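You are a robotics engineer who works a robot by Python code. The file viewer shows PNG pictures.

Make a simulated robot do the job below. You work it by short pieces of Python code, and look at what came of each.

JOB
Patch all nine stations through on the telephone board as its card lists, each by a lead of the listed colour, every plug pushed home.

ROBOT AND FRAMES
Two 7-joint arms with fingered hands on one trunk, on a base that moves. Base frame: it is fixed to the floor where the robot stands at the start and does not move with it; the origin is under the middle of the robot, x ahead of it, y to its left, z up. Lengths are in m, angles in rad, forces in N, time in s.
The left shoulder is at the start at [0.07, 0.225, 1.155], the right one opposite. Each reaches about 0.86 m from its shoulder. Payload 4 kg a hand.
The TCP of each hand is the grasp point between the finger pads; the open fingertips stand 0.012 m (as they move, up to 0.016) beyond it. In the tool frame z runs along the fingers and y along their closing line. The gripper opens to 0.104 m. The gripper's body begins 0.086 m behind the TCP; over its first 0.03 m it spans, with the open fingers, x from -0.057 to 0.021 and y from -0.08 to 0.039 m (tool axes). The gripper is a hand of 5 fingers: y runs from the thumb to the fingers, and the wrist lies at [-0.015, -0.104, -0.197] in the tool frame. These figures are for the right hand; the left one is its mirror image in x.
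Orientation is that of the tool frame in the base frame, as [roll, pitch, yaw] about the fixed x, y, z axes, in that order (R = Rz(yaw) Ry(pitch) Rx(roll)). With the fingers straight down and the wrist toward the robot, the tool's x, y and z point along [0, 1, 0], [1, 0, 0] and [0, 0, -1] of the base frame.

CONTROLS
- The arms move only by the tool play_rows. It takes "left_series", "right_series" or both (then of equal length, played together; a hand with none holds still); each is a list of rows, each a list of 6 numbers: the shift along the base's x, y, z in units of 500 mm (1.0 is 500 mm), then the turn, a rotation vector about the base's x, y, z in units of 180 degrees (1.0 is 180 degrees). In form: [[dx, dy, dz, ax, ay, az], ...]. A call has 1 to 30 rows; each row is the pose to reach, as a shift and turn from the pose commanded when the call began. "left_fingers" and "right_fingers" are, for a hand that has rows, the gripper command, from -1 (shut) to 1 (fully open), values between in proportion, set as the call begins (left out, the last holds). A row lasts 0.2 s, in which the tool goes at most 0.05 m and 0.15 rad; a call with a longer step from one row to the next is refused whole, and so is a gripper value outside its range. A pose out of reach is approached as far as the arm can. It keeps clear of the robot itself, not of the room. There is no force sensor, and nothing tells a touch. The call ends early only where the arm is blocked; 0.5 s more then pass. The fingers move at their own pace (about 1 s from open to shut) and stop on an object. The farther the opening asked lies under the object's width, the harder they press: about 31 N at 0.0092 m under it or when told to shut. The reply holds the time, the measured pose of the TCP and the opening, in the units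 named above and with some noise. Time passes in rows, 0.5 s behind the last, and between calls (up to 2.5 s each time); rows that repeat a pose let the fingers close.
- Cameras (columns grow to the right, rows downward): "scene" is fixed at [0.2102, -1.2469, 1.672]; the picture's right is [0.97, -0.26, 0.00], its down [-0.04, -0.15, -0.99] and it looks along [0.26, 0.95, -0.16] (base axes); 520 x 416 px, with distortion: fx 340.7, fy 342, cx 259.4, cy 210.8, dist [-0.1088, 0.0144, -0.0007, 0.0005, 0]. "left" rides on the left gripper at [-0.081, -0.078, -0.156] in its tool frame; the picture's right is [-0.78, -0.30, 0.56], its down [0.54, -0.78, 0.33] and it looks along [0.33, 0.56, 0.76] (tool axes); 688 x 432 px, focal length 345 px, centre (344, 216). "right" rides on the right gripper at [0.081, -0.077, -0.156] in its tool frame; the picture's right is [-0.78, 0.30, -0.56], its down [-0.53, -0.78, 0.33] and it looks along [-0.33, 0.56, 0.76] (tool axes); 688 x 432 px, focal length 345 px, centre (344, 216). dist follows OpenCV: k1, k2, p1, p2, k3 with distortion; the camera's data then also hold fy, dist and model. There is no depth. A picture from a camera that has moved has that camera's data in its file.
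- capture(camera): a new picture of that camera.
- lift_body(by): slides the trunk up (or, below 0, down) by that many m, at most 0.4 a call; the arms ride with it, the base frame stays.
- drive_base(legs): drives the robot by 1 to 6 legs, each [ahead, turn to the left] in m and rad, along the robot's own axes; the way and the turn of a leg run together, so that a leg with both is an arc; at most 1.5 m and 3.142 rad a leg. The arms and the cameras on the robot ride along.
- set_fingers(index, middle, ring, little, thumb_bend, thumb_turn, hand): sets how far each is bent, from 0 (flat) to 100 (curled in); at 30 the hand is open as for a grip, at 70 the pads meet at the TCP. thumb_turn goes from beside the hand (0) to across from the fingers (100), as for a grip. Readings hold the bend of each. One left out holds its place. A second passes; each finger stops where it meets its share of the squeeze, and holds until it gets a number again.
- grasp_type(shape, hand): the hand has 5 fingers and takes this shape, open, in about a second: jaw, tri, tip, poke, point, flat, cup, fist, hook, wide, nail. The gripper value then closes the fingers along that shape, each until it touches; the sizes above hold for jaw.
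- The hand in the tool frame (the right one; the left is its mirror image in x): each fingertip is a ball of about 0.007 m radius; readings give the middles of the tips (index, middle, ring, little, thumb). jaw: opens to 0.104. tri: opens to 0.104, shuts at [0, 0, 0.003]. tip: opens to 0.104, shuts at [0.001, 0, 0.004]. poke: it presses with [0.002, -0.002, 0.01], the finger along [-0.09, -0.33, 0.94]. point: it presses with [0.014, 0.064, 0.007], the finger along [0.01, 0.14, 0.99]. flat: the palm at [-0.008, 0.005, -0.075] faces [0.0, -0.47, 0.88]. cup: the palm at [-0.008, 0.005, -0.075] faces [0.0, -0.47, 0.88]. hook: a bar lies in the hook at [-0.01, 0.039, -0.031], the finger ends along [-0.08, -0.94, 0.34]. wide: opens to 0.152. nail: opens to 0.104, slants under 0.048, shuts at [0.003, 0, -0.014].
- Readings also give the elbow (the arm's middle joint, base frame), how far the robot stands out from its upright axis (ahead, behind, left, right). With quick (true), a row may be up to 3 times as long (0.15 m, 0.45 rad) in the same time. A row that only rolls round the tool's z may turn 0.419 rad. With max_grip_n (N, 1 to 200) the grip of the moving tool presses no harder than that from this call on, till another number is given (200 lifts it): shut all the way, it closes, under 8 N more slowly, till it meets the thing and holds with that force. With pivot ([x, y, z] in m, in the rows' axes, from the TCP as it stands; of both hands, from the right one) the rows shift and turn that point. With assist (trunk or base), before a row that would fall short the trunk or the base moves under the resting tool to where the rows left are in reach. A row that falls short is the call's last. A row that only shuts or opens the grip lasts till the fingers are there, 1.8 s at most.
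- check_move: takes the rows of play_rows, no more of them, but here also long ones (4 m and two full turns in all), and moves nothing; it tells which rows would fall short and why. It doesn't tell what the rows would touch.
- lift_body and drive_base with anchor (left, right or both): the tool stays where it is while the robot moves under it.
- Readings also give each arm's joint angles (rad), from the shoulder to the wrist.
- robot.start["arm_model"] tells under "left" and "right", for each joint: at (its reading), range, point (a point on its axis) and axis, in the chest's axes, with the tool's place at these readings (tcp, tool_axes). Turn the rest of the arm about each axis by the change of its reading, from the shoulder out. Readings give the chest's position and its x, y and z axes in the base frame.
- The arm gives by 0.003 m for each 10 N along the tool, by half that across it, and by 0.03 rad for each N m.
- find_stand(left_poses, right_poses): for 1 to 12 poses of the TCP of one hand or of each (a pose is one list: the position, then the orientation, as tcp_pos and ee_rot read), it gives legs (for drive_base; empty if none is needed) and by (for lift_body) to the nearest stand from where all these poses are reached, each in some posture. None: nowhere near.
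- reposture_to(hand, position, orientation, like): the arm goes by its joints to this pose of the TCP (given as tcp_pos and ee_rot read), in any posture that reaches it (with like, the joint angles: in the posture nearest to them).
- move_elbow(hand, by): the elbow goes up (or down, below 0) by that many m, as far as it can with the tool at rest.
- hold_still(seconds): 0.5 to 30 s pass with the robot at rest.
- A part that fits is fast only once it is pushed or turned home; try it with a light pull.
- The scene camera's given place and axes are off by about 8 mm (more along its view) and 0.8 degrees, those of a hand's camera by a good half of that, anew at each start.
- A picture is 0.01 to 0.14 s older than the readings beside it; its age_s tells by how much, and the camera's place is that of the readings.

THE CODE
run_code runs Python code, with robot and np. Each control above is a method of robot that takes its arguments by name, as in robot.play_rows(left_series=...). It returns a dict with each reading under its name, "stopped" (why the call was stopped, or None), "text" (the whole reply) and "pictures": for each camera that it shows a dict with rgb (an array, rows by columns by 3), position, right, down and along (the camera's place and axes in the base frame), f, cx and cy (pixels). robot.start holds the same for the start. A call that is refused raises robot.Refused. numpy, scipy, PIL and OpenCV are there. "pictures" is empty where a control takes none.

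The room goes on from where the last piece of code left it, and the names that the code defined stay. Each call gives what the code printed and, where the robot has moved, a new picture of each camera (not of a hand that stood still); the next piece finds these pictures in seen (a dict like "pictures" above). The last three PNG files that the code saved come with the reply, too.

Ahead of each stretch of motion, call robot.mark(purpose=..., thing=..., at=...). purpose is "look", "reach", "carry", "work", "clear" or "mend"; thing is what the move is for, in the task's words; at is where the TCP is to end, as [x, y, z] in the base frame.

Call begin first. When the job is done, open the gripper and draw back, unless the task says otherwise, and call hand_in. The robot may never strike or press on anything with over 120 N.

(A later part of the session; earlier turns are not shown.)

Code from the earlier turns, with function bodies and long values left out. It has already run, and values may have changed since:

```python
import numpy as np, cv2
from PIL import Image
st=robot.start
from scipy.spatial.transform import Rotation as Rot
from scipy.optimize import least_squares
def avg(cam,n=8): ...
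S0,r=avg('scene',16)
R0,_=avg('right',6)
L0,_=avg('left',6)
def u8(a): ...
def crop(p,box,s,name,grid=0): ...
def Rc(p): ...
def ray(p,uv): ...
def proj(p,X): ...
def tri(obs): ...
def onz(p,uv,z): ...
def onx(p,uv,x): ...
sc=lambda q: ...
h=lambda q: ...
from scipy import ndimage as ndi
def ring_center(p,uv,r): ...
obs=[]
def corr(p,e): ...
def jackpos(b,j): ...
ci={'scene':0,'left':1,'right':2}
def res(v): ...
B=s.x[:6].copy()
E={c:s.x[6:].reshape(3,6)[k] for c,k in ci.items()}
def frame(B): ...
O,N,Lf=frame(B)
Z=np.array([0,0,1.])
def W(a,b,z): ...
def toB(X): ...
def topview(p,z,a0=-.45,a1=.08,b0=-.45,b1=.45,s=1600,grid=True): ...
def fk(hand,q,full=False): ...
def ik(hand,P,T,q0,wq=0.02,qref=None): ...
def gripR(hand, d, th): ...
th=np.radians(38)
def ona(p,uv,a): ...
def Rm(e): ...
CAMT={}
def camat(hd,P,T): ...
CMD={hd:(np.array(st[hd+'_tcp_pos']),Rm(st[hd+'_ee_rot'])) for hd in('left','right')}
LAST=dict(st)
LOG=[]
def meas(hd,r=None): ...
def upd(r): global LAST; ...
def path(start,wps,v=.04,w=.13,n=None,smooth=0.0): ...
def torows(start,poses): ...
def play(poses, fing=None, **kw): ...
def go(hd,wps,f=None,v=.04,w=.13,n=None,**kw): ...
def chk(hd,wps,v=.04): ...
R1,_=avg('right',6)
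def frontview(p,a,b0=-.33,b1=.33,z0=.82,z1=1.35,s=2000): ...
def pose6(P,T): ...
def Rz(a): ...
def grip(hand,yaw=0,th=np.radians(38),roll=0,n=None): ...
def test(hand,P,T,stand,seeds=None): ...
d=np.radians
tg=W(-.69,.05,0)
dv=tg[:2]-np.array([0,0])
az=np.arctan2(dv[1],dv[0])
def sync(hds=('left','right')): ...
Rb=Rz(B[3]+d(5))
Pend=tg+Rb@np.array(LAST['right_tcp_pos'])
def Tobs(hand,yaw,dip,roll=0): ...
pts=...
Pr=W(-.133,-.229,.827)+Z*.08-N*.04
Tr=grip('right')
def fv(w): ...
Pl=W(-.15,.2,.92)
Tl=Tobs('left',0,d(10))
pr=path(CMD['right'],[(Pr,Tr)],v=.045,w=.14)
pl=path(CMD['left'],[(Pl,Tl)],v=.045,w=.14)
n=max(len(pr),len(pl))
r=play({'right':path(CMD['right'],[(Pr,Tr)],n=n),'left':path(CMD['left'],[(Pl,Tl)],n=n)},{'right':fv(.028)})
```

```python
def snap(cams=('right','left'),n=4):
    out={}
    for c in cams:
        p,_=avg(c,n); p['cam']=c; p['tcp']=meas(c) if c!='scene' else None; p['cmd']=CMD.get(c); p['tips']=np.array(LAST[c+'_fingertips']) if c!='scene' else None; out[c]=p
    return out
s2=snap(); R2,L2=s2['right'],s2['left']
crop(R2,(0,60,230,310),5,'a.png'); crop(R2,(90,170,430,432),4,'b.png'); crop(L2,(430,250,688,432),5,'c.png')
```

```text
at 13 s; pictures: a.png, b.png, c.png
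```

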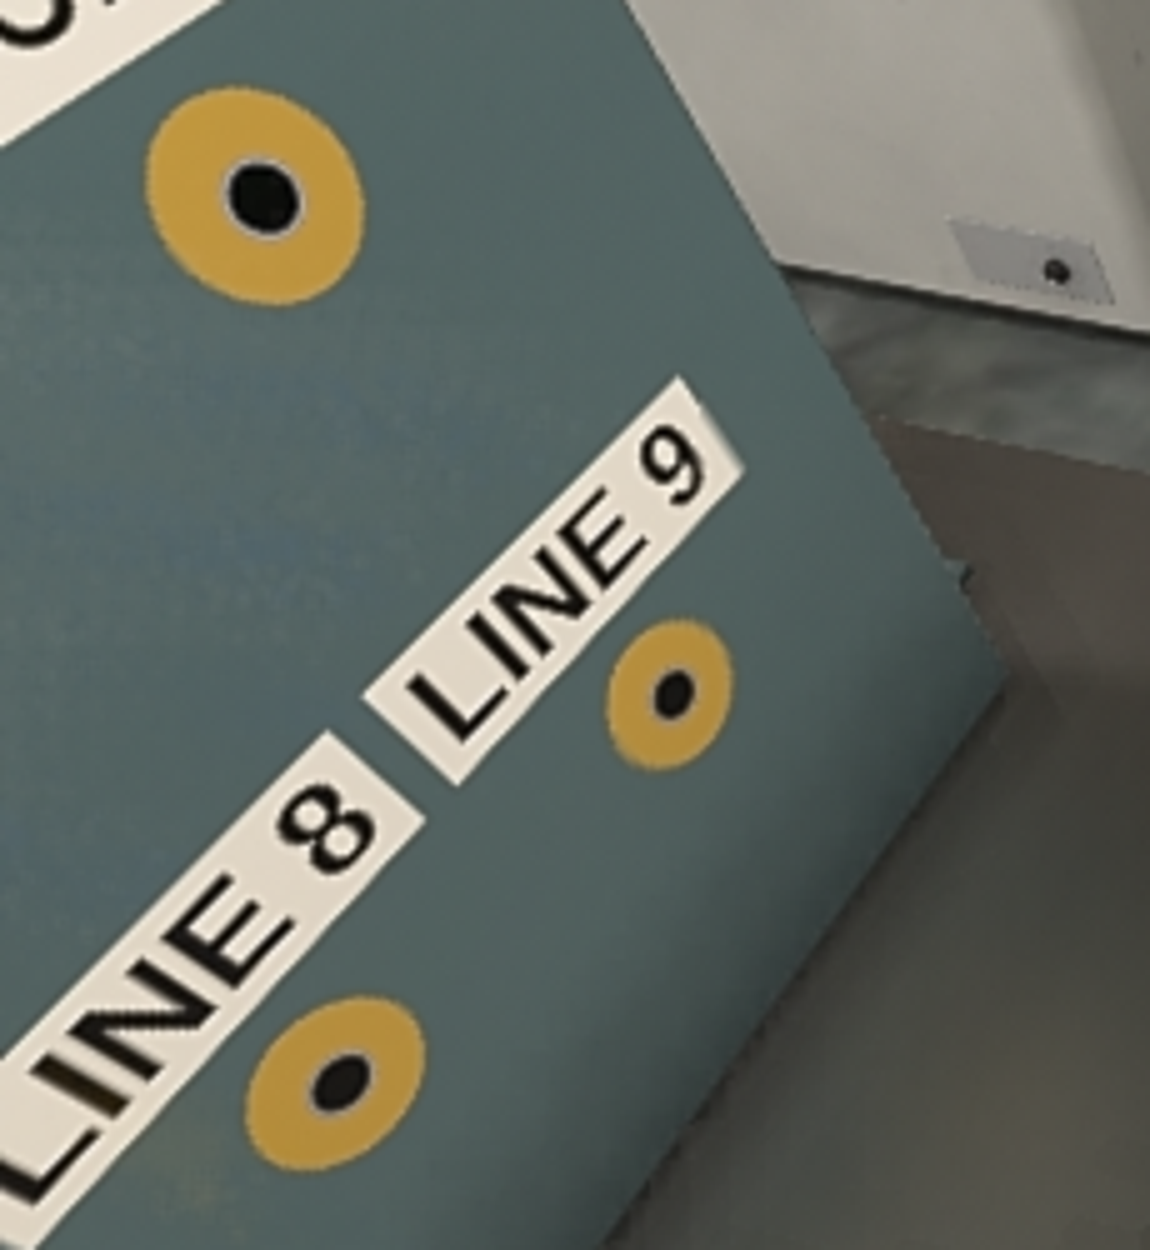

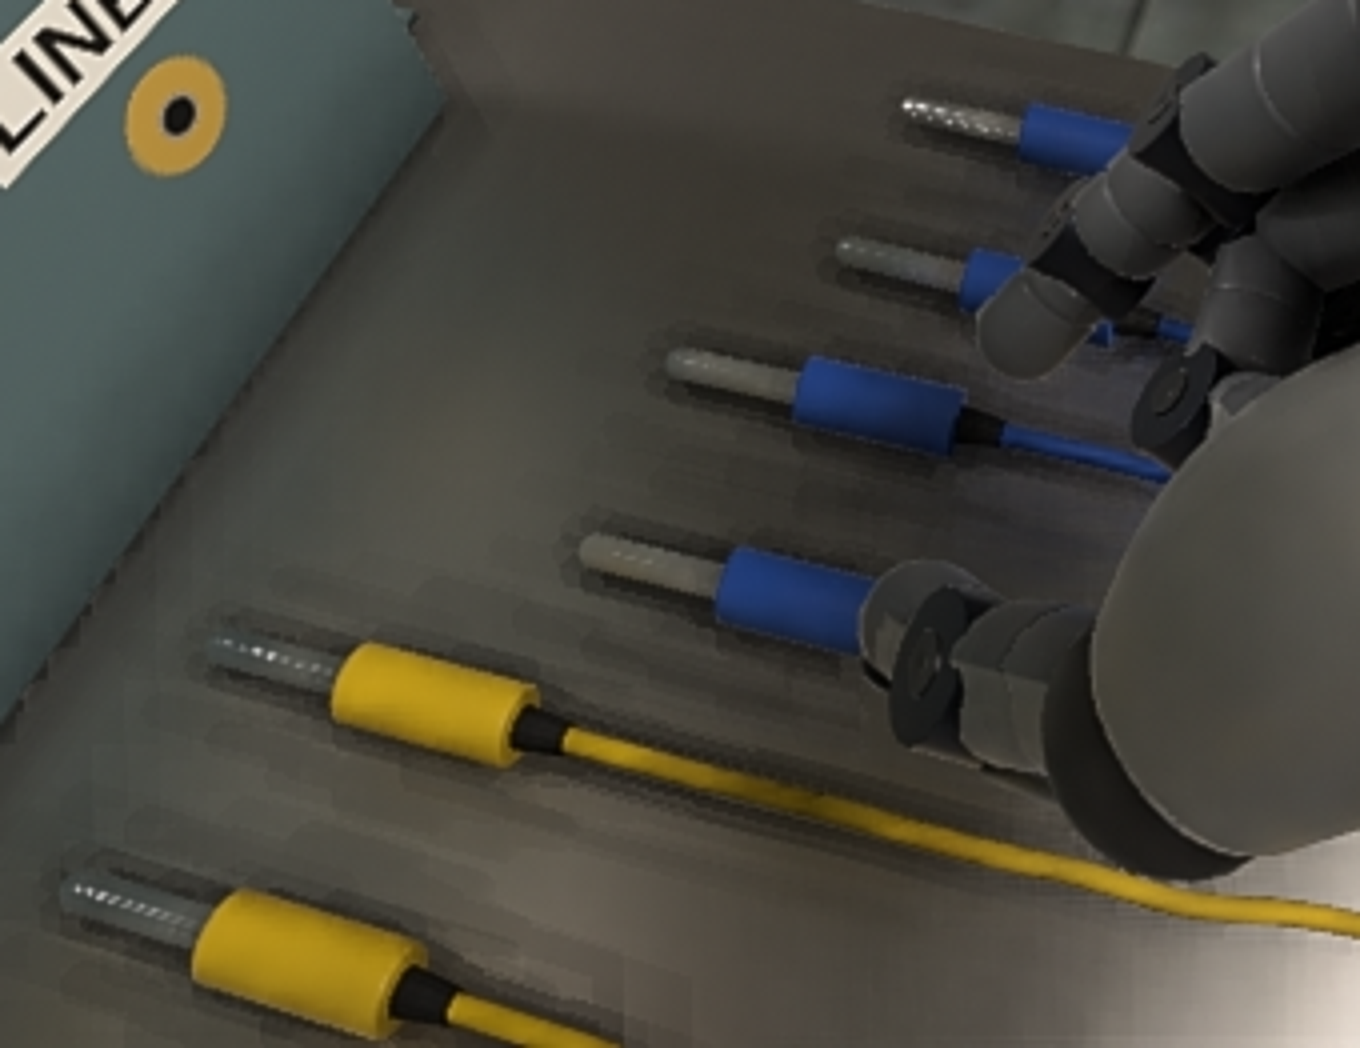

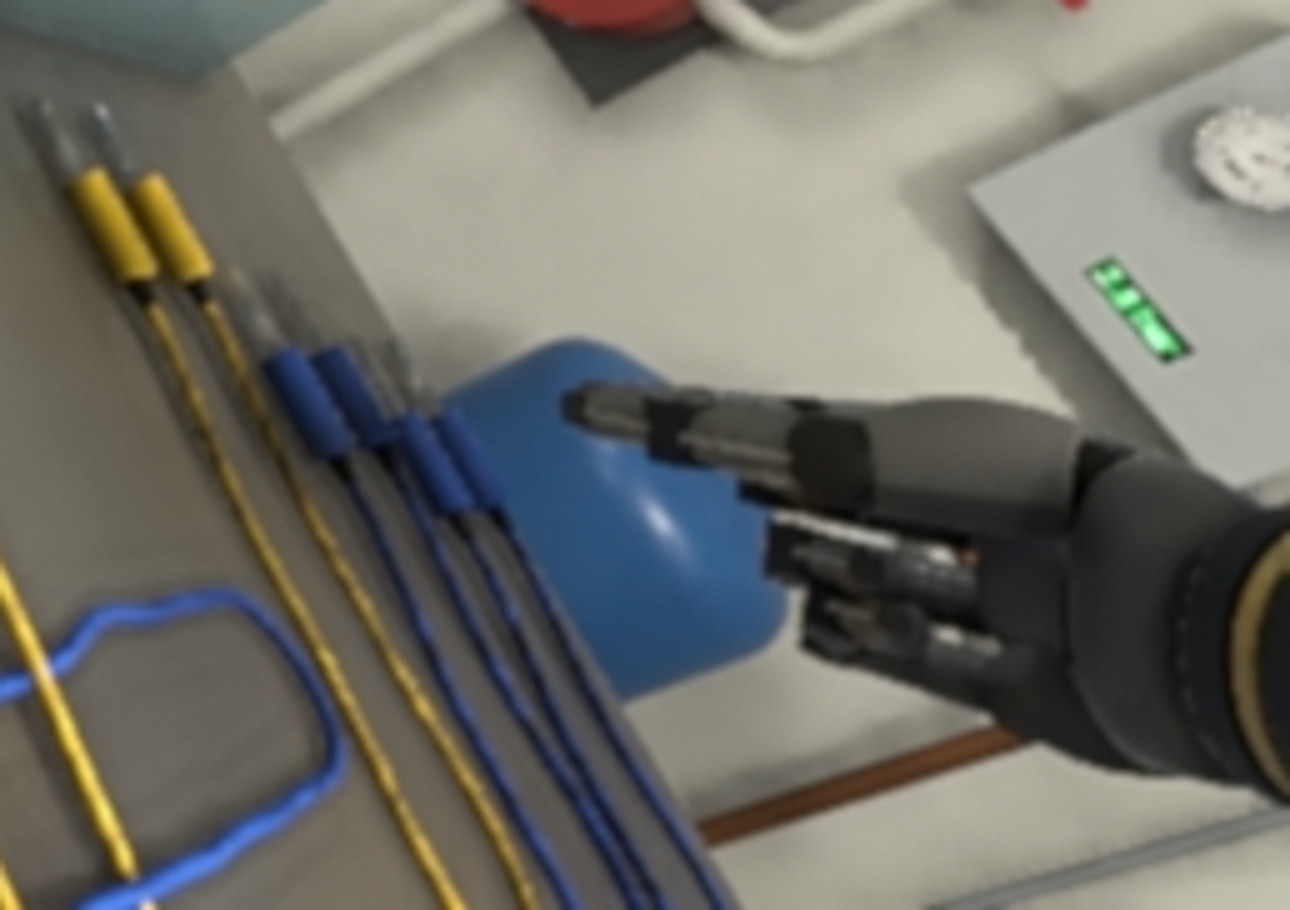

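```python
for p,c,r_ in((L0,'left',st),(R0,'right',st),(R1,'right',LOG[0])): p['cam']=c; p['tcp']=meas(c,r_); p['tips']=np.array(r_[c+'_fingertips'])
def nomcam(p):
    # mean of the picture's own pose and the pose from the TCP reading
    c=camat(p['cam'],*p['tcp']); R=Rot.from_matrix(np.array([Rc(c),Rc(p)])).mean().as_matrix()
    q=dict(p); q['position']=(c['position']+p['position'])/2; q['right'],q['down'],q['along']=R.T; return q
def samp(img,uv):
    return ndi.map_coordinates(img,[uv[...,1],uv[...,0]],order=3,mode='nearest',prefilter=False)
def chan(p,kind):
    key='_'+kind
    if key not in p:
        im=p['rgb'].astype(float); R_,G_,B_=im[...,0],im[...,1],im[...,2]
        v={'ring':R_-B_,'yellow':(R_+G_)/2-B_,'red':R_-(G_+B_)/2,'blue':B_-(R_+G_)/2,'gray':im.mean(2)}[kind]
        p[key]=ndi.spline_filter(v,3)
    return p[key]
RR=.0115
def ring_edges(p,cam,j,Bv=None,search=6):
    Bv=B if Bv is None else Bv; O_,N_,L_=frame(Bv); C=jackpos(Bv,j)
    if ((C-cam['position'])@cam['along'])<.05: return None
    c0=proj(cam,C)[0]
    if not(2<c0[0]<686 and 2<c0[1]<430): return None
    img=chan(p,'ring'); ang=np.arange(24)*np.pi/12; dirs=np.outer(np.cos(ang),L_)+np.outer(np.sin(ang),Z)
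    e=proj(cam,C+dirs*RR)-c0
    best=(-1e9,None)
    for du in np.arange(-search,search+.1,1.):
        for dv in np.arange(-search,search+.1,1.):
            c=c0+[du,dv]; sc_=np.minimum(samp(img,c+e*.72),90).mean()-np.abs(samp(img,c+e*1.3)).mean()
            if sc_>best[0]: best=(sc_,c)
    c=best[1]; t=np.linspace(.6,1.45,60); out=[]
    for it in range(2):
        out=[];ks=[]
        for k in range(24):
            uv=c+t[:,None]*e[k]
            if uv[:,0].min()<0 or uv[:,0].max()>687 or uv[:,1].min()<0 or uv[:,1].max()>431: continue
            v=samp(img,uv); hi=v[:18].max(); lo=v[-10:].mean()
            if hi<55 or lo>5 or lo<-30: continue
            m=(hi+lo)/2; i=np.nonzero((v[:-1]>=m)&(v[1:]<m))[0]
            if len(i)!=1: continue
            i=i[0]; f=(v[i]-m)/(v[i]-v[i+1]); out.append(uv[i]*(1-f)+uv[i+1]*f); ks.append(k)
        if len(out)<10: return None
        out=np.array(out); dlt=out-c-e[ks]; nn=e[ks]/np.linalg.norm(e[ks],axis=1)[:,None]
        c=c+np.linalg.lstsq(nn,(dlt*nn).sum(1),rcond=None)[0]
    return out
def ring_res(cam,uv,C,N_,r):
    dd=np.c_[(uv[:,0]-344)/344.6,(uv[:,1]-216)/344.6,np.ones(len(uv))]@Rc(cam).T
    s_=((C-cam['position'])@N_)/(dd@N_); X=cam['position']+dd*s_[:,None]; rad=X-C; rad/=np.linalg.norm(rad,axis=1)[:,None]
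    tan=np.cross(N_,rad); a=proj(cam,C+rad*r); b=proj(cam,C+rad*r+tan*1e-4)-a; b/=np.linalg.norm(b,axis=1)[:,None]
    return (uv-a)[:,0]*b[:,1]-(uv-a)[:,1]*b[:,0]
def find_rings(p,search=6):
    cam=corr(nomcam(p),E[p['cam']]); p['rings']={}
    for j in[(r,i) for r in(0,1) for i in range(9)]:
        e=ring_edges(p,cam,j,search=search)
        if e is not None: p['rings'][j]=e
    return {j:len(e) for j,e in p['rings'].items()}
VIEWS=[L0,R0,R1,R2,L2]
for p in VIEWS: print(find_rings(p))
for p in(R2,): print(proj(corr(nomcam(p),E['right']),p['tcp'][0]+p['tips'][[0,4]]@p['tcp'][1].T))
```

```text
{(0, 0): 21, (0, 1): 22, (0, 2): 23, (1, 0): 24, (1, 1): 24}
{(0, 5): 24, (0, 6): 22, (0, 7): 23, (0, 8): 23, (1, 7): 24, (1, 8): 24}
{(0, 0): 21, (0, 1): 22, (0, 2): 21, (0, 3): 21, (0, 4): 21, (0, 5): 21, (0, 6): 20, (0, 7): 19, (1, 0): 23, (1, 1): 23, (1, 2): 23, (1, 3): 24, (1, 4): 24, (1, 5): 23, (1, 6): 20, (1, 7): 23}
{(0, 7): 24, (0, 8): 24, (1, 8): 24}
{(0, 0): 24, (0, 1): 20, (0, 2): 15, (0, 3): 24, (0, 4): 23, (0, 5): 20, (0, 6): 17, (0, 7): 12, (0, 8): 11, (1, 0): 16, (1, 1): 24, (1, 2): 24, (1, 3): 24, (1, 4): 24, (1, 5): 24, (1, 6): 22, (1, 7): 16, (1, 8): 13}
[[345.0263 248.0419]
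 [320.0929 319.7119]]
at 13 s; pictures: none, as the robot has not moved
```

```python
SOBS=[(j,uv) for c,p,j,uv in obs if c=='scene']
SP=np.array([.0007]*3+[.001]*3)
def bundle(views,extra=None,verbose=True):
    global B,E,RR,O,N,Lf
    noms=[nomcam(p) for p in views]; nv=len(views)
    def unpack(v): return v[:6],v[6],v[7:25].reshape(3,6),v[25:].reshape(nv,6)
    def res(v):
        b,rr,Em,Dv=unpack(v); r=[]; O_,N_,L_=frame(b)
        cs=corr(S0,Em[0]); r.append(((proj(cs,np.array([jackpos(b,j) for j,uv in SOBS]))-np.array([uv for j,uv in SOBS]))/.4).ravel())
        for p,nm,dv in zip(views,noms,Dv):
            cam=corr(corr(nm,Em[ci[p['cam']]]),dv)
            for j,e in p['rings'].items(): r.append(ring_res(cam,e,jackpos(b,j),N_,rr)/.5)
            r.append(dv/SP)
            for X,uv,sg in p.get('toolpts',[]): r.append((proj(corr(camat(p['cam'],np.zeros(3),np.eye(3)),Em[ci[p['cam']]]),X)[0]-uv)/sg)
        r.append(Em[0]/np.array([.005,.005,.008,.008,.008,.008]))
        for k in(1,2): r.append(Em[k]/np.array([.003,.003,.004,.005,.005,.005]))
        return np.concatenate(r)
    v0=np.r_[B,RR,E['scene'],E['left'],E['right'],np.concatenate([p.get('dv',np.zeros(6)) for p in views])]
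    s=least_squares(res,v0,x_scale=1e-3,loss='soft_l1')
    b,rr,Em,Dv=unpack(s.x); sd=np.sqrt(np.diag(np.linalg.inv(s.jac.T@s.jac)))
    B=b.copy();RR=rr;E={c:Em[k].copy() for c,k in ci.items()};O,N,Lf=frame(B)
    for p,dv in zip(views,Dv): p['dv']=dv.copy()
    if verbose:
        print('B',B.round(5).tolist(),'r',round(RR,5),'cost',s.cost,len(s.fun)); print('sd',(sd[:7]*1e3).round(2)); print((Em*1e3).round(1)); print((sd[7:25]*1e3).round(1).reshape(3,6)); print((Dv*1e3).round(1))
def cam_of(p): return corr(corr(nomcam(p),E[p['cam']]),p.get('dv',np.zeros(6)))
import time; t=time.time(); bundle(VIEWS); print(time.time()-t)
print(proj(corr(camat('right',np.zeros(3),np.eye(3)),E['right']),R2['tips'][[0,4]]))
print(proj(cam_of(L2),R2['tcp'][0]+R2['tips'][[0,4]]@R2['tcp'][1].T))
def overlay(p,box,s,pts=(),circ=(),name=None):
    im=np.array(Image.fromarray(u8(p['rgb'])).crop(box).resize(((box[2]-box[0])*s,(box[3]-box[1])*s),Image.BICUBIC))
    tf=lambda uv:((np.array(uv)-box[:2]+.5)*s-.5)
    for uv in pts: cv2.circle(im,tuple(int(round(x)) for x in tf(uv)),2,(0,255,0),-1)
    for c in circ: cv2.polylines(im,[np.round(tf(c)*16).astype(np.int32)],False,(255,0,255),1,cv2.LINE_AA,4)
    if name: Image.fromarray(im).save(name)
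    return im
def sphere_out(cam,C,r):
    v=C-cam['position']; v/=np.linalg.norm(v); a=np.cross(v,[.3,.5,.8]); a/=np.linalg.norm(a); b=np.cross(v,a); t=np.linspace(0,2*np.pi,40)
    return proj(cam,C+r*(np.outer(np.cos(t),a)+np.outer(np.sin(t),b)))
c0=corr(camat('right',np.zeros(3),np.eye(3)),E['right'])
overlay(R2,(290,220,390,360),8,circ=[sphere_out(c0,x,.007) for x in R2['tips'][[0,4]]],name='a.png')
overlay(L2,(520,300,640,400),8,circ=[sphere_out(cam_of(L2),R2['tcp'][0]+R2['tcp'][1]@x,.007) for x in R2['tips']],name='b.png')
```

```text
B [0.76745, 0.34553, 0.88087, 0.3214, 0.06595, 0.08494] r 0.01116 cost 95.6157400612271 1112
sd [1.34 0.68 1.03 1.82 0.13 0.19 0.03]
[[-1.4 -2.6  9.2  5.8 -7.2 -3.2]
 [-0.9 -0.7 -0.7  1.4 -2.5  0.7]
 [ 2.   0.   8.5  4.7  3.3 -9.4]]
[[4.8 5.4 7.  2.8 2.6 4.6]
 [1.2 1.2 1.2 1.6 1.5 1.5]
 [0.9 0.9 1.1 1.4 1.6 1.4]]
[[-0.   0.   0.3  0.1  0.2 -0.6]
 [-0.   0.2 -0.2 -0.  -0.  -0. ]
 [ 0.   0.1  0.3 -0.1  0.  -0.2]
 [ 0.1 -0.4  0.   0.3  0.1  0.1]
 [-0.  -0.1 -0.3 -0.1 -0.3  0.6]]
18.106804847717285
[[345.2312 252.4792]
 [319.142  326.0173]]
[[555.6774 330.8328]
 [548.4129 330.765 ]]
at 13 s; pictures: a.png, b.png
```

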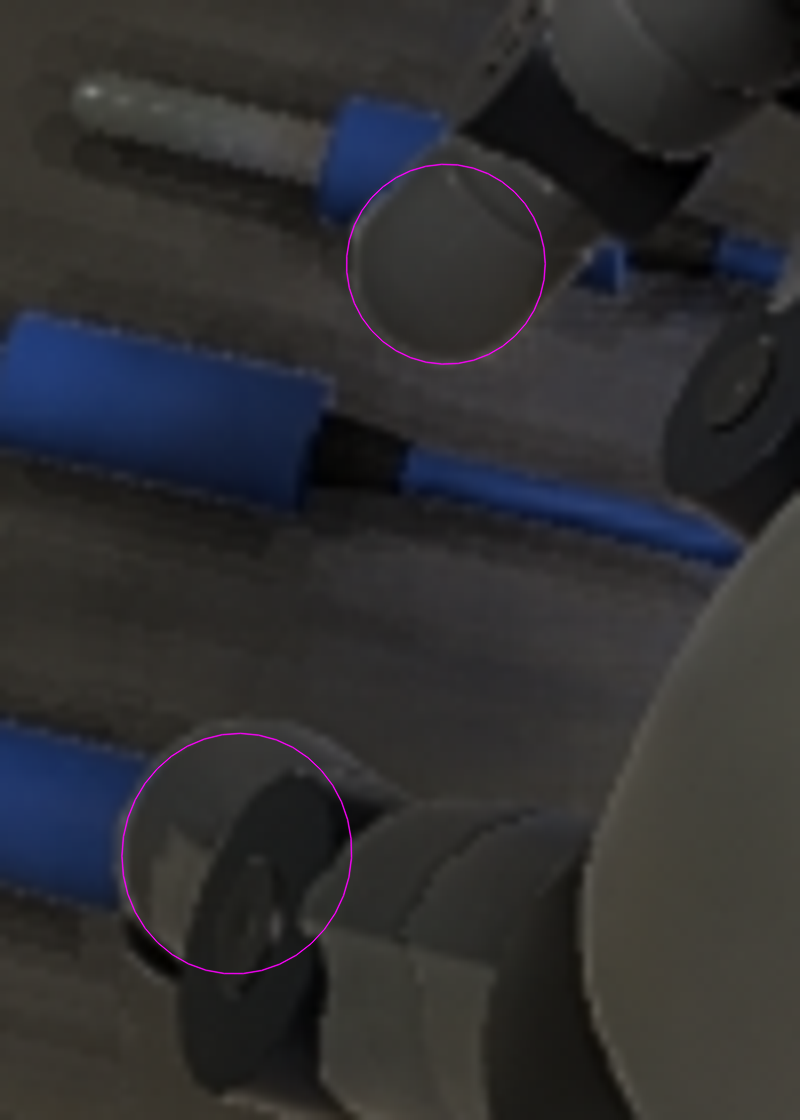

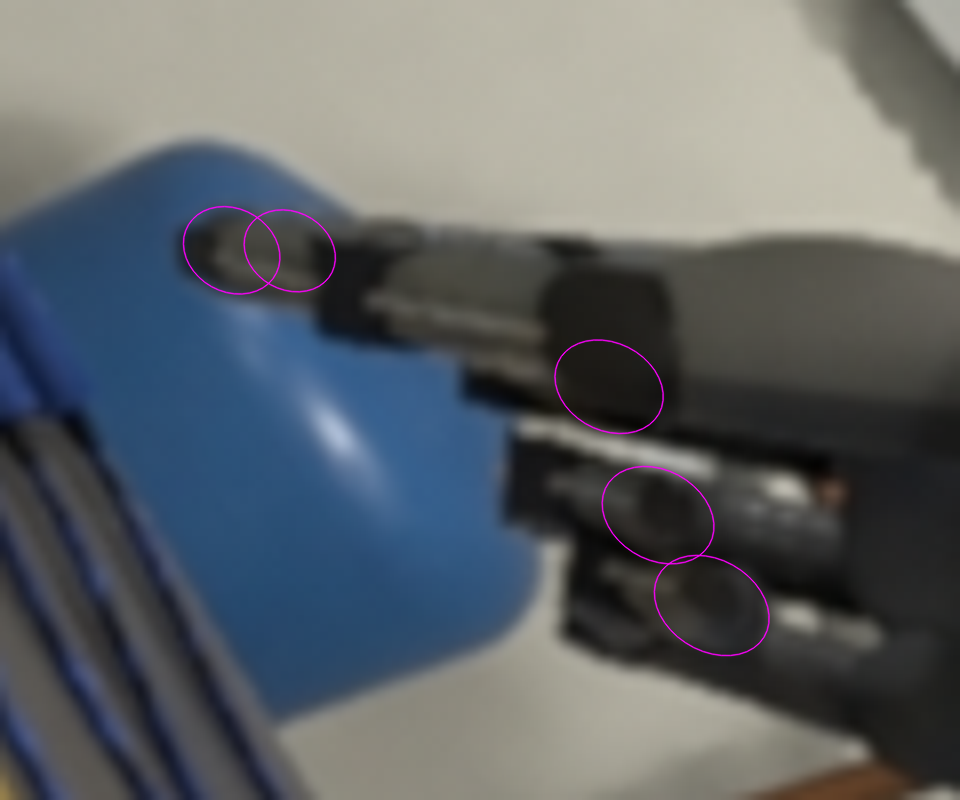

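```python
from scipy.spatial import ConvexHull
RB_,LB_,RP_,LP_=.007,.032,.0032,.028
_t=np.linspace(0,2*np.pi,48,endpoint=False)
def cylpts(C,u,r,L):
    a=np.cross(u,Z); a/=np.linalg.norm(a); b=np.cross(u,a); ring=r*(np.outer(np.cos(_t),a)+np.outer(np.sin(_t),b))
    return np.r_[C+u*L/2+ring,C-u*L/2+ring]
def hull(cam,X):
    uv=proj(cam,X); return uv[ConvexHull(uv).vertices]
def hull_samples(H,step=1.2):
    Hc=np.r_[H,H[:1]]; seg=np.diff(Hc,axis=0); ln=np.linalg.norm(seg,axis=1); s=np.r_[0,np.cumsum(ln)]
    t=np.arange(0,s[-1],step); i=np.searchsorted(s,t,side='right')-1
    pts=Hc[i]+seg[i]*((t-s[i])/ln[i])[:,None]; nn=np.c_[seg[i,1],-seg[i,0]]/ln[i][:,None]
    if ((pts-H.mean(0))*nn).sum(1).mean()<0: nn=-nn
    return pts,nn
def udir(yaw,pit): return np.cos(pit)*(np.cos(yaw)*N+np.sin(yaw)*Lf)+np.sin(pit)*Z
def edges(p,cam,col,X,rng,mask=None):
    img=chan(p,col); pts,nn=hull_samples(hull(cam,X)); t=np.arange(-rng-1.5,rng+1.51,.25); Q=[];Nn=[]
    ref=np.percentile(samp(img,pts-nn*2.5),70)
    for q,n_ in zip(pts,nn):
        if not(4<q[0]<683 and 4<q[1]<427): continue
        if mask is not None and mask[int(round(q[1])),int(round(q[0]))]: continue
        v=samp(img,q+t[:,None]*n_); g=-np.gradient(v); k=np.argmax(g*np.exp(-(t/(1.5*rng))**2))
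        if k<6 or k>len(t)-7: continue
        hi=v[k-6]; lo=v[k+6]
        if hi-lo<max(.3*ref,10) or lo>.45*hi+5: continue
        w_=np.maximum(g[k-5:k+6],0)**2; Q.append(q+n_*(t[k-5:k+6]@w_/w_.sum())); Nn.append(n_)
    return np.array(Q).reshape(-1,2),np.array(Nn).reshape(-1,2)
def fitplug(views,col,x0,sig=(.01,.01,.01,.3,.3),free_size=False,masks=None,rngs=(5,3,2,2),prior=None,cams=None):
    # x = a,b,z of barrel centre, yaw, pitch
    x0=np.array(x0,float); x=np.r_[x0,RB_,LB_]; cams=cams or [cam_of(p) for p in views]; masks=masks or [None]*len(views)
    mk=lambda x:cylpts(W(*x[:3]),udir(x[3],x[4]),x[5],x[6])
    for rg in rngs:
        Es=[edges(p,c,col,mk(x),rg,m) for p,c,m in zip(views,cams,masks)]
        def res(x):
            X=mk(x); r=[((Q*Nn).sum(1)-(Nn@proj(c,X).T).max(1))/.45 for c,(Q,Nn) in zip(cams,Es) if len(Q)]
            r.append((x[:5]-x0)/sig); r.append((x[5:]-[RB_,LB_])/(.002 if free_size else [.00015,.0002]))
            if prior: r.append(prior(x))
            return np.concatenate(r)
        s=least_squares(res,x,x_scale=[1e-3]*3+[.03]*2+[1e-3]*2,loss='cauchy',f_scale=1.5); x=s.x
    sd=np.sqrt(np.diag(np.linalg.inv(s.jac.T@s.jac)))
    return x,sd,[len(Q) for Q,_ in Es],Es
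def plug_out(cam,x):
    C=W(*x[:3]);u=udir(x[3],x[4]); H=hull(cam,cylpts(C,u,RB_,LB_)); tip=C+u*(LB_/2+LP_-RP_)
    uv=np.r_[proj(cam,cylpts(C+u*LB_/2,u,RP_,1e-5)),sphere_out(cam,tip,RP_)]; H2=uv[ConvexHull(uv).vertices]
    return [np.r_[H,H[:1]],np.r_[H2,H2[:1]]]
def show(views,xs,name='a.png',half=50,s=7,cams=None,extra=None,Es=None):
    ims=[]
    for k,p in enumerate(views):
        c=cams[k] if cams else cam_of(p); ctr=proj(c,np.mean([W(*x[:3])+udir(x[3],x[4])*.012 for x in xs],0))[0]
        hh=half[k] if isinstance(half,(list,tuple)) else half; ss=int(round(350/hh))
        box=(int(ctr[0])-hh,int(ctr[1])-hh,int(ctr[0])+hh,int(ctr[1])+hh)
        im=overlay(p,box,ss,pts=Es[k][0] if Es else (),circ=sum([plug_out(c,x) for x in xs],[])+(extra(c) if extra else []))
        ims.append(cv2.resize(im,(700,700)))
    Image.fromarray(np.hstack(ims)).save(name)
for nm,col,x0 in[('YBl','yellow',(-.078,-.150,.83,0,0)),('YBr','yellow',(-.076,-.192,.83,0,0)),('BBl','blue',(-.131,-.227,.83,0,0)),('BBr','blue',(-.128,-.268,.83,0,0))]:
    vs=[R2,R0,L2] if nm!='BBr' else [R2,R0]
    x,sd,n,Es=fitplug(vs,col,x0,free_size=True,rngs=(6,5,3,2,2)); print(nm,x,sd*1e3,n)
    if nm=='YBr': show(vs,[x],'a.png',half=[60,25,25])
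    if nm=='BBl': show(vs,[x],'b.png',half=[60,25,25]); xBBl=x
```

```text
YBl [-0.0786 -0.1506  0.8311 -0.1008 -0.0405  0.0048  0.0298] [ 0.1148  0.0606  0.1422 21.8155 16.8894  0.327   0.3799] [71, 40, 47]
YBr [-0.0771 -0.1919  0.8288  0.0693  0.0266  0.0066  0.0313] [ 0.1985  0.0584  0.3563  8.4394 21.8411  0.1116  0.2624] [100, 37, 32]
BBl [-0.1336 -0.2275  0.8294  0.2312  0.0133  0.0054  0.0321] [ 0.1487  0.106   0.1679 18.5838 19.0146  0.344   0.2955] [74, 44, 50]
BBr [-0.1317 -0.2668  0.8319 -0.0165 -0.1273  0.0066  0.0296] [ 0.3285  0.4545  0.9985 26.4563 44.511   0.1455  0.2762] [91, 41]
at 13 s; pictures: none, as the robot has not moved
```

```python
def sdist(cam,X,Q):
    eq=ConvexHull(proj(cam,X)).equations; return (Q@eq[:,:2].T+eq[:,2]).max(1)
def fitplug(views,col,x0,sig=(.01,.01,.01,.3,.3),free_size=False,masks=None,rngs=(5,3,2,2),prior=None,cams=None):
    x0=np.array(x0,float)[:5]; x=np.r_[x0,RB_,LB_]; cams=cams or [cam_of(p) for p in views]; masks=masks or [None]*len(views)
    mk=lambda x:cylpts(W(*x[:3]),udir(x[3],x[4]),x[5],x[6])
    for rg in rngs:
        Es=[edges(p,c,col,mk(x),rg,m) for p,c,m in zip(views,cams,masks)]
        def res(x):
            X=mk(x); r=[sdist(c,X,Q)/.45 for c,(Q,Nn) in zip(cams,Es) if len(Q)]
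            r=[np.sign(q)*np.sqrt(2.25*np.log1p(q*q/2.25)) for q in r]
            r.append((x[:5]-x0)/sig); r.append((x[5:]-[RB_,LB_])/(.002 if free_size else np.array([.00015,.0002])))
            if prior: r.append(prior(x))
            return np.concatenate(r)
        s=least_squares(res,x,x_scale=[1e-3]*3+[.03]*2+[1e-3]*2,diff_step=None,max_nfev=30); x=s.x
    sd=np.sqrt(np.diag(np.linalg.inv(s.jac.T@s.jac)))
    return x,sd,[len(Q) for Q,_ in Es],Es
def show(views,xs,name='a.png',half=50,cams=None,extra=None,Es=None):
    ims=[]; sz=min(700,1500//len(views))
    for k,p in enumerate(views):
        c=cams[k] if cams else cam_of(p); ctr=proj(c,np.mean([W(*x[:3])+udir(x[3],x[4])*.012 for x in xs],0))[0]
        hh=half[k] if isinstance(half,(list,tuple)) else half; ss=int(np.ceil(sz/2/hh))
        box=(int(ctr[0])-hh,int(ctr[1])-hh,int(ctr[0])+hh,int(ctr[1])+hh)
        im=overlay(p,box,ss,pts=Es[k][0] if Es else (),circ=sum([plug_out(c,x) for x in xs],[])+(extra(c) if extra else []))
        ims.append(cv2.resize(im,(sz,sz),interpolation=cv2.INTER_AREA))
    Image.fromarray(np.hstack(ims)).save(name)
for nm,col,x0 in[('YBl','yellow',(-.078,-.150,.83,0,0)),('YBr','yellow',(-.076,-.192,.83,0,0)),('BBl','blue',(-.133,-.227,.83,0,0)),('BBr','blue',(-.131,-.268,.83,0,0))]:
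    vs=[R2,R0,L2] if nm!='BBr' else [R2,R0]
    x,sd,n,Es=fitplug(vs,col,x0,free_size=True,rngs=(5,3,2,2)); print(nm,x,sd*1e3,n)
    if nm=='YBr': show(vs,[x],'a.png',half=[65,30,25])
    if nm=='BBl': show(vs,[x],'b.png',half=[60,30,25]); xBBl=x
```

```text
YBl [-0.0781 -0.1509  0.8299  0.0554 -0.0756  0.0066  0.028 ] [ 0.1135  0.0273  0.1874  3.2456 18.2018  0.0286  0.1664] [105, 44, 46]
YBr [-0.0771 -0.1919  0.8288  0.0529 -0.0123  0.0066  0.0314] [ 0.1177  0.0435  0.1804  4.5449 16.5606  0.0339  0.1986] [99, 39, 32]
BBl [-0.1338 -0.2272  0.8292  0.0354 -0.0455  0.0066  0.0316] [ 0.1234  0.067   0.1615  7.4965 16.8561  0.0379  0.2395] [75, 45, 52]
BBr [-0.1317 -0.2669  0.8316 -0.0112 -0.122   0.0066  0.0297] [ 0.2752  0.369   0.8139 17.886  36.4006  0.0483  0.2081] [92, 41]
at 13 s; pictures: a.png, b.png
```

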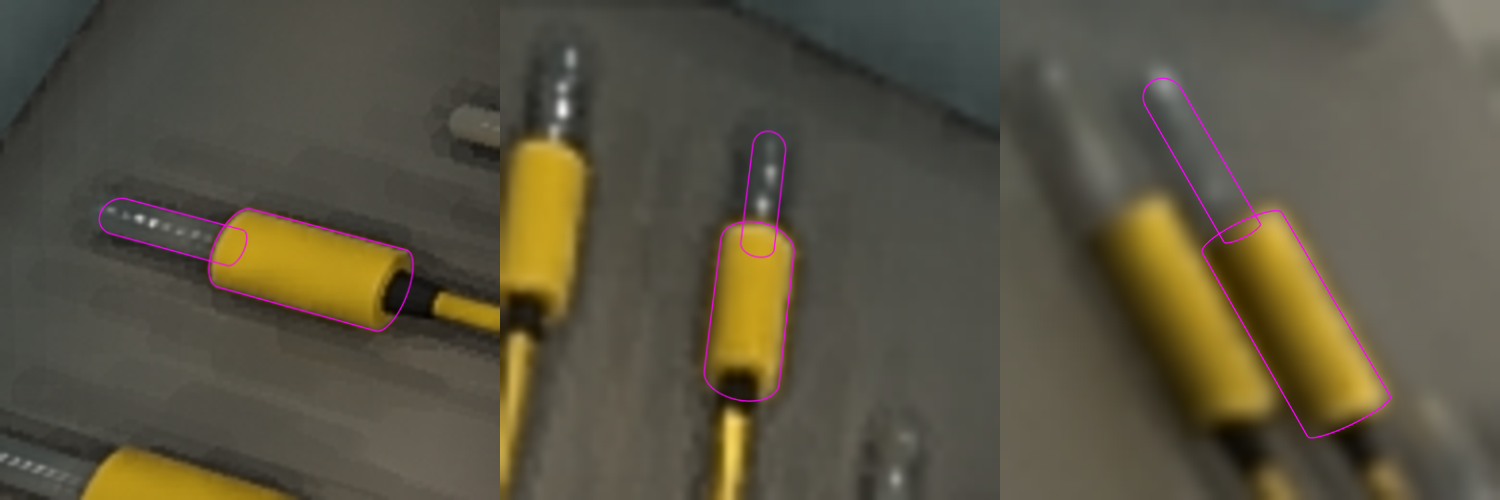

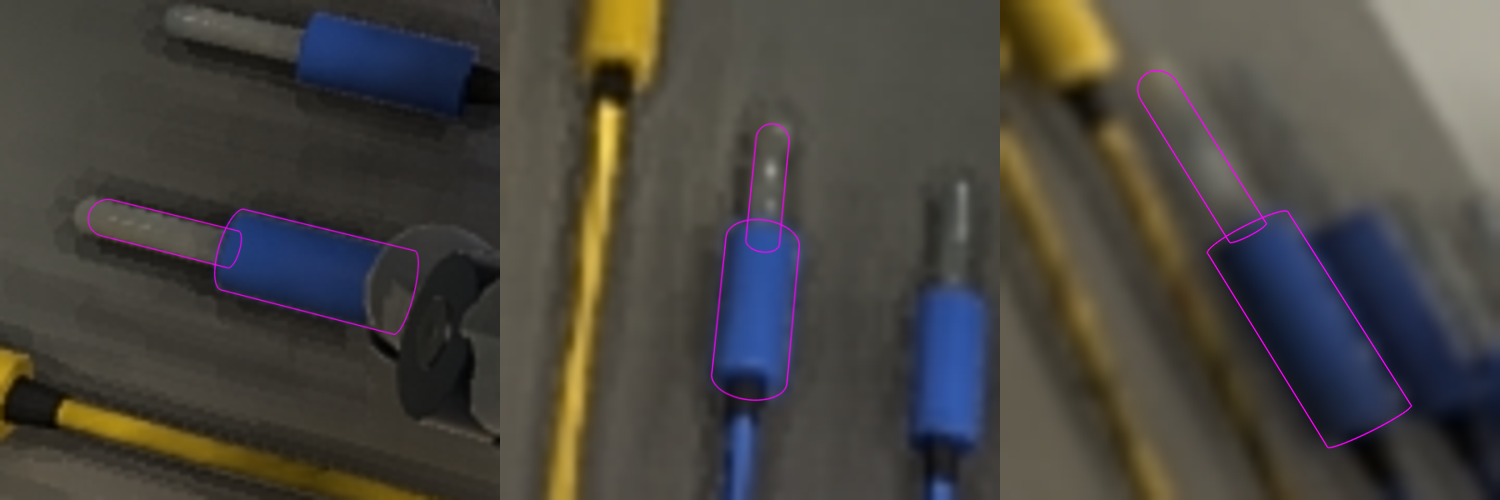

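```python
RB_,LB_,LP_=.0067,.032,.030
ZP=.8288
PIN=np.array([0,-.0005,.0035])
def at(X,T): return (X-T@PIN,T)
def tips_b(hd):
    P,T=meas(hd); return np.array([toB(P+T@t) for t in np.array(LAST[hd+'_fingertips'])[[0,4]]])
x=xBBl; X=W(x[0],x[1],ZP)+udir(x[3],0)*.001+Z*.0003; T=grip('right',x[3])
off=np.array([.0005,0,.0007]); X=X-N*off[0]-Z*off[2]
robot.mark(purpose='reach',thing='the first plug of a blue lead',at=at(X,T)[0].tolist())
r=go('right',[at(X+Z*.03-N*.005,T),at(X+Z*.008,T),at(X,T)],f=fv(.024),v=[.03,.015,.006])
print(tips_b('right'),r['right_fingertips'])
s3=snap(); R3,L3=s3['right'],s3['left']; L3['dv']=L2['dv']
show([R3,L3],[x],'a.png',half=[80,30])
```

```text
right at [-0.1363 -0.2294  0.8313] err mm [-0.8 -1.6  0.1] rot [ 0.001 -0.006  0.002] w 0.0238 t 14.2
[[-0.1326 -0.2484  0.8281]
 [-0.1348 -0.2095  0.8296]] [[0.0003, 0.0191, 0.0044], [-0.0085, -0.004, -0.0471], [-0.0257, -0.0074, -0.0548], [-0.0362, -0.0081, -0.0624], [0.0007, -0.0199, 0.0027]]
at 14 s; pictures: scene, right, a.png
```

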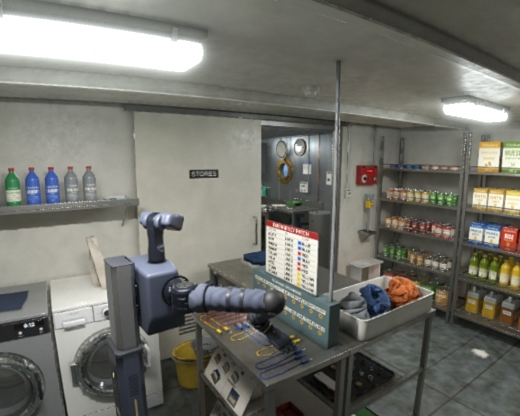

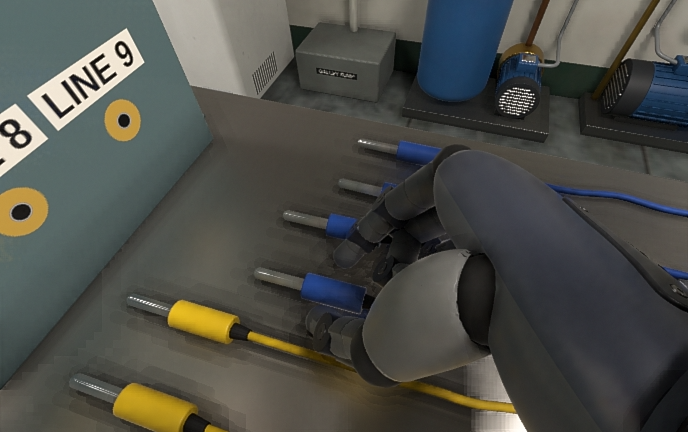

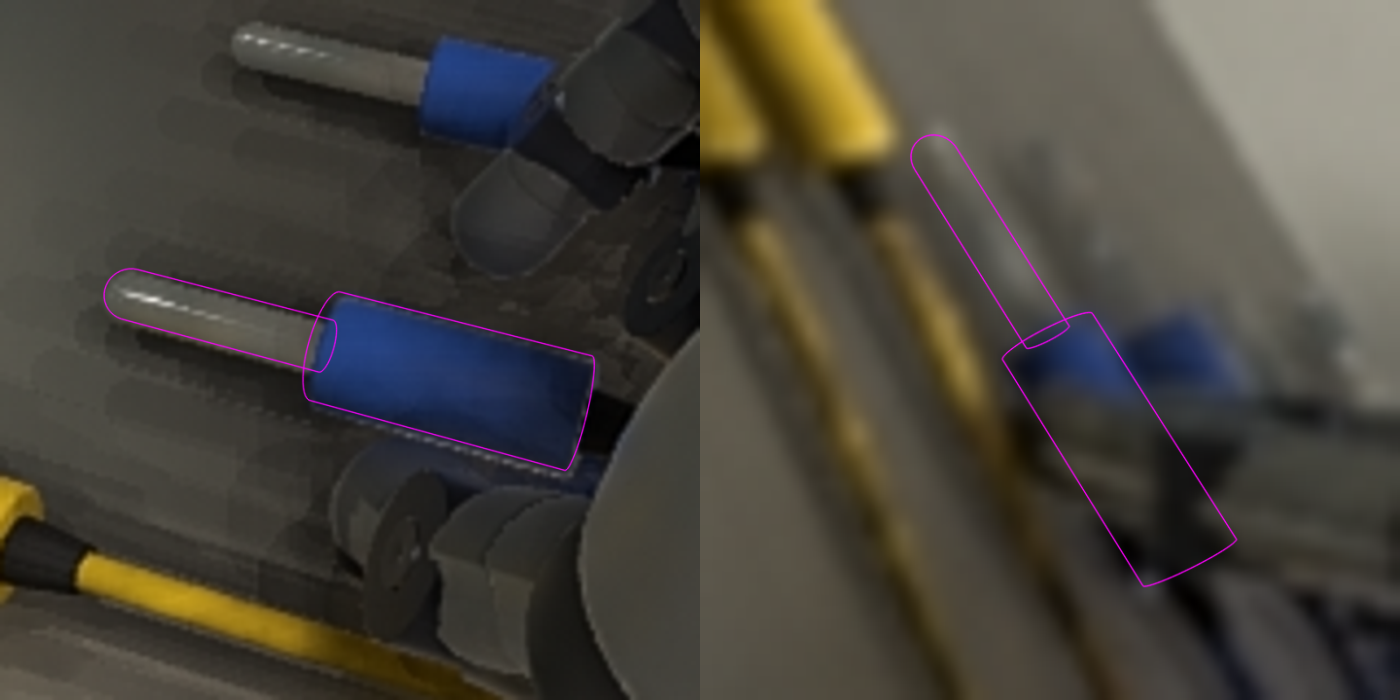

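```python
P,T=CMD['right']
r=play({'right':[(P+Lf*.001,T)]*3},{'right':-1},max_grip_n=22)
print(r['right_fingertips'],r['right_bend'],tips_b('right'))
s4=snap(('right',)); R4=s4['right']
show([R4],[xBBl],'a.png',half=[80])
```

```text
right at [-0.1342 -0.2297  0.8315] err mm [ 1.3 -2.9  0.3] rot [ 0.002 -0.003  0.002] w 0.0091 t 15.3
[[0.0018, 0.0091, 0.0034], [-0.0091, -0.0042, -0.0491], [-0.0252, -0.0076, -0.0564], [-0.0356, -0.0076, -0.0629], [0.0008, -0.0133, 0.0034]] [68.0, 94.0, 96.0, 97.0, 66.0, 100.0] [[-0.1303 -0.2387  0.8299]
 [-0.1319 -0.2163  0.8293]]
at 15 s; pictures: scene, right, a.png
```

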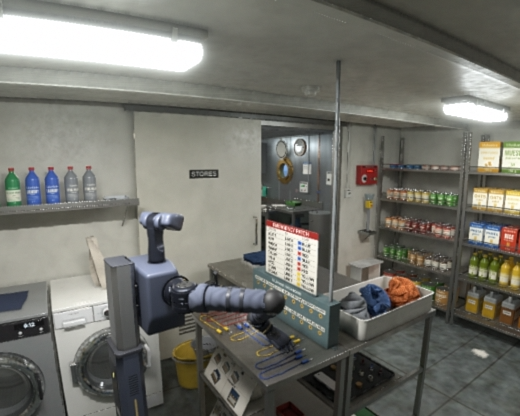

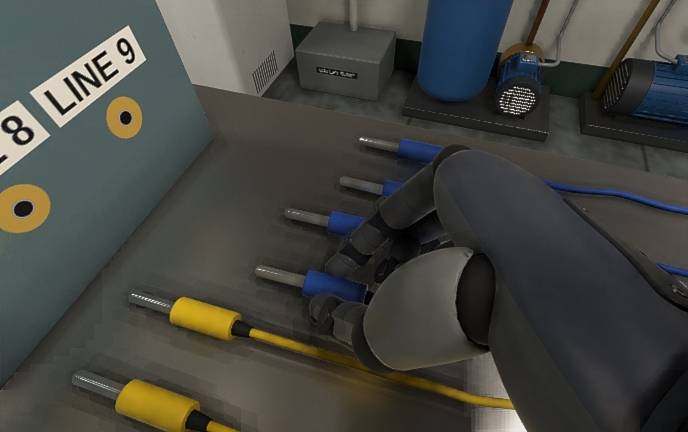

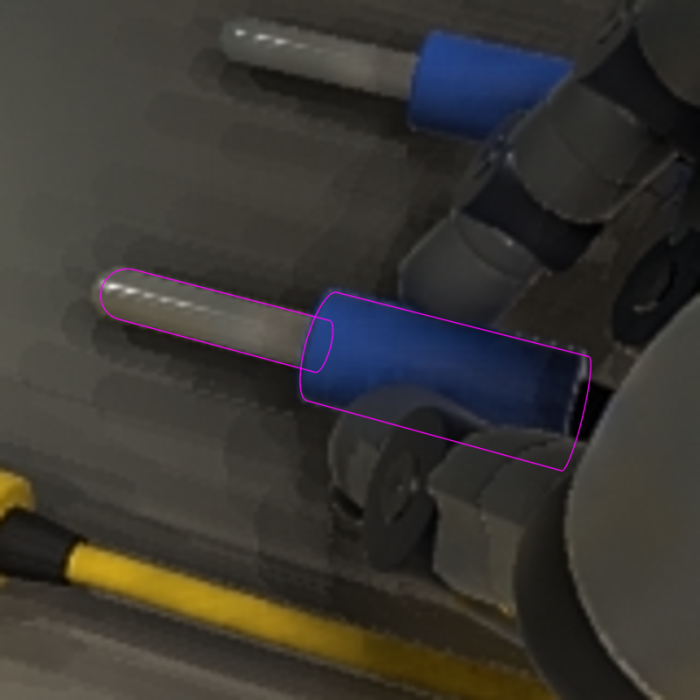

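```python
def thumbmask(p):
    c=corr(camat(p['cam'],np.zeros(3),np.eye(3)),E[p['cam']]); u,v=proj(c,p['tips'][4])[0]; s=1 if p['cam']=='right' else -1
    m=np.zeros((432,688),np.uint8); cv2.circle(m,(int(u),int(v)),19,1,-1)
    poly=np.array([(0,-18),(18,-12),(36,-10),(40,-40),(90,-60),(90,90),(0,40)])*[s,1]+[u,v]
    cv2.fillPoly(m,[poly.astype(np.int32)],1); return m>0
def pose_from_rings(p,search=6,init=None):
    n=find_rings(p,search); base=corr(nomcam(p),E[p['cam']])
    def res(dv):
        c=corr(base,dv); return np.concatenate([ring_res(c,e,jackpos(B,j),N,RR)/.5 for j,e in p['rings'].items()]+[dv/SP])
    s=least_squares(res,np.zeros(6),x_scale=1e-3,loss='soft_l1'); p['dv']=s.x
    return n,(s.x*1e3).round(1),round(float(np.sqrt(np.mean(s.fun**2))*.5),2)
def tool_of(p):
    # TCP pose implied by the fitted camera pose
    c=cam_of(p); c0=corr(camat(p['cam'],np.zeros(3),np.eye(3)),E[p['cam']]); T=Rc(c)@Rc(c0).T
    return c['position']-T@c0['position'],T
for p in(R3,R4):
    print(pose_from_rings(p)); P,T=tool_of(p); print(toB(P),toB(p['cmd'][0]),Rot.from_matrix(T@p['cmd'][1].T).as_rotvec())
x,sd,n,Es=fitplug([R4],'blue',[*xBBl[:2],ZP,xBBl[3],0],sig=(.003,.003,.0005,.1,.02),masks=[thumbmask(R4)],rngs=(3,2,2)); print(x,sd*1e3,n)
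def inhand(p,x):
    P,T=tool_of(p); return T.T@(W(*x[:3])-P),T.T@udir(x[3],x[4])
ih=inhand(R4,x); print(ih)
def Tfor(hd,u_t,roll=0,u=None):
    # tool orientation that puts the held plug (direction u_t in the tool) along u, nearest to the standard grip
    u=N if u is None else u; T=grip(hd,0,th,roll); a=T@u_t; ax=np.cross(a,u); s=np.linalg.norm(ax)
    return T if s<1e-9 else Rot.from_rotvec(ax/s*np.arctan2(s,a@u)).as_matrix()@T
J=jackpos(B,(0,5)); T=Tfor('right',ih[1]); Pp=J-N*(LB_/2+LP_+.010)-T@ih[0]
robot.mark(purpose='carry',thing='the blue plug for LINE 6',at=Pp.tolist())
P,T0_=CMD['right']
r=go('right',[(P+Z*.016,T0_),(P+Z*.055+Lf*.015,T0_),(Pp-N*.025-Lf*.02+Z*.008,T),(Pp,T)],v=[.008,.025,.04,.015])
print(r['right_fingertips'])
s5=snap(); R5,L5=s5['right'],s5['left']
print(pose_from_rings(R5),pose_from_rings(L5))
def x_from(p,ih):
    P,T=tool_of(p); C=toB(P+T@ih[0]); u=T@ih[1]; return np.r_[C,np.arctan2(u@Lf,u@N),np.arcsin(u[2])]
x0=x_from(R5,ih); print(x0)
show([R5,L5],[x0],'a.png',half=[80,40])
```

```text
({(0, 7): 15, (0, 8): 24}, array([-0.8, -0.6,  0.4, -0.4, -0.1,  0.7]), 0.22)
[-0.1345 -0.2309  0.8316] [-0.1355 -0.2278  0.8312] [ 0.0024 -0.0058  0.0001]
({(0, 7): 16, (0, 8): 24}, array([ 0. ,  0.2,  0.4, -0.8,  0.1,  0.6]), 0.19)
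[-0.1341 -0.2295  0.8311] [-0.1355 -0.2268  0.8312] [ 0.0031 -0.003   0.0012]
[-0.1337 -0.2275  0.8288  0.0525 -0.0016  0.0066  0.032 ] [ 0.195   0.2114  0.4945  9.3957 17.5438  0.0588  0.1999] [72]
(array([-0.001 , -0.0019,  0.0022]), array([ 0.7845, -0.0158,  0.6199]))
right at [-0.0577 -0.0685  0.8823] err mm [-1.1 -0.6 -0.9] rot [-0.002  0.     0.002] w 0.0096 t 17.8
[[0.0015, 0.0101, 0.0041], [-0.0085, -0.0023, -0.0593], [-0.0249, -0.0053, -0.065], [-0.0373, -0.0052, -0.0699], [0.0015, -0.0119, 0.003]]
({(0, 4): 22, (0, 5): 24, (0, 6): 24, (0, 7): 24, (0, 8): 18, (1, 4): 13, (1, 5): 24, (1, 6): 24}, array([-0.9, -0. ,  1.1, -2.4,  0.3, -1. ]), 0.29) ({(0, 0): 24, (0, 1): 19, (0, 2): 17, (0, 3): 24, (0, 4): 24, (0, 5): 15, (0, 6): 12, (1, 0): 16, (1, 1): 24, (1, 2): 24, (1, 3): 24, (1, 4): 24, (1, 5): 24, (1, 6): 16, (1, 7): 14, (1, 8): 12}, array([-0. ,  0. , -0.2,  0.2, -0.2, -0.3]), 0.58)
[-0.0567 -0.0672  0.8789  0.0035 -0.0013]
at 18 s; pictures: scene, right, a.png
```

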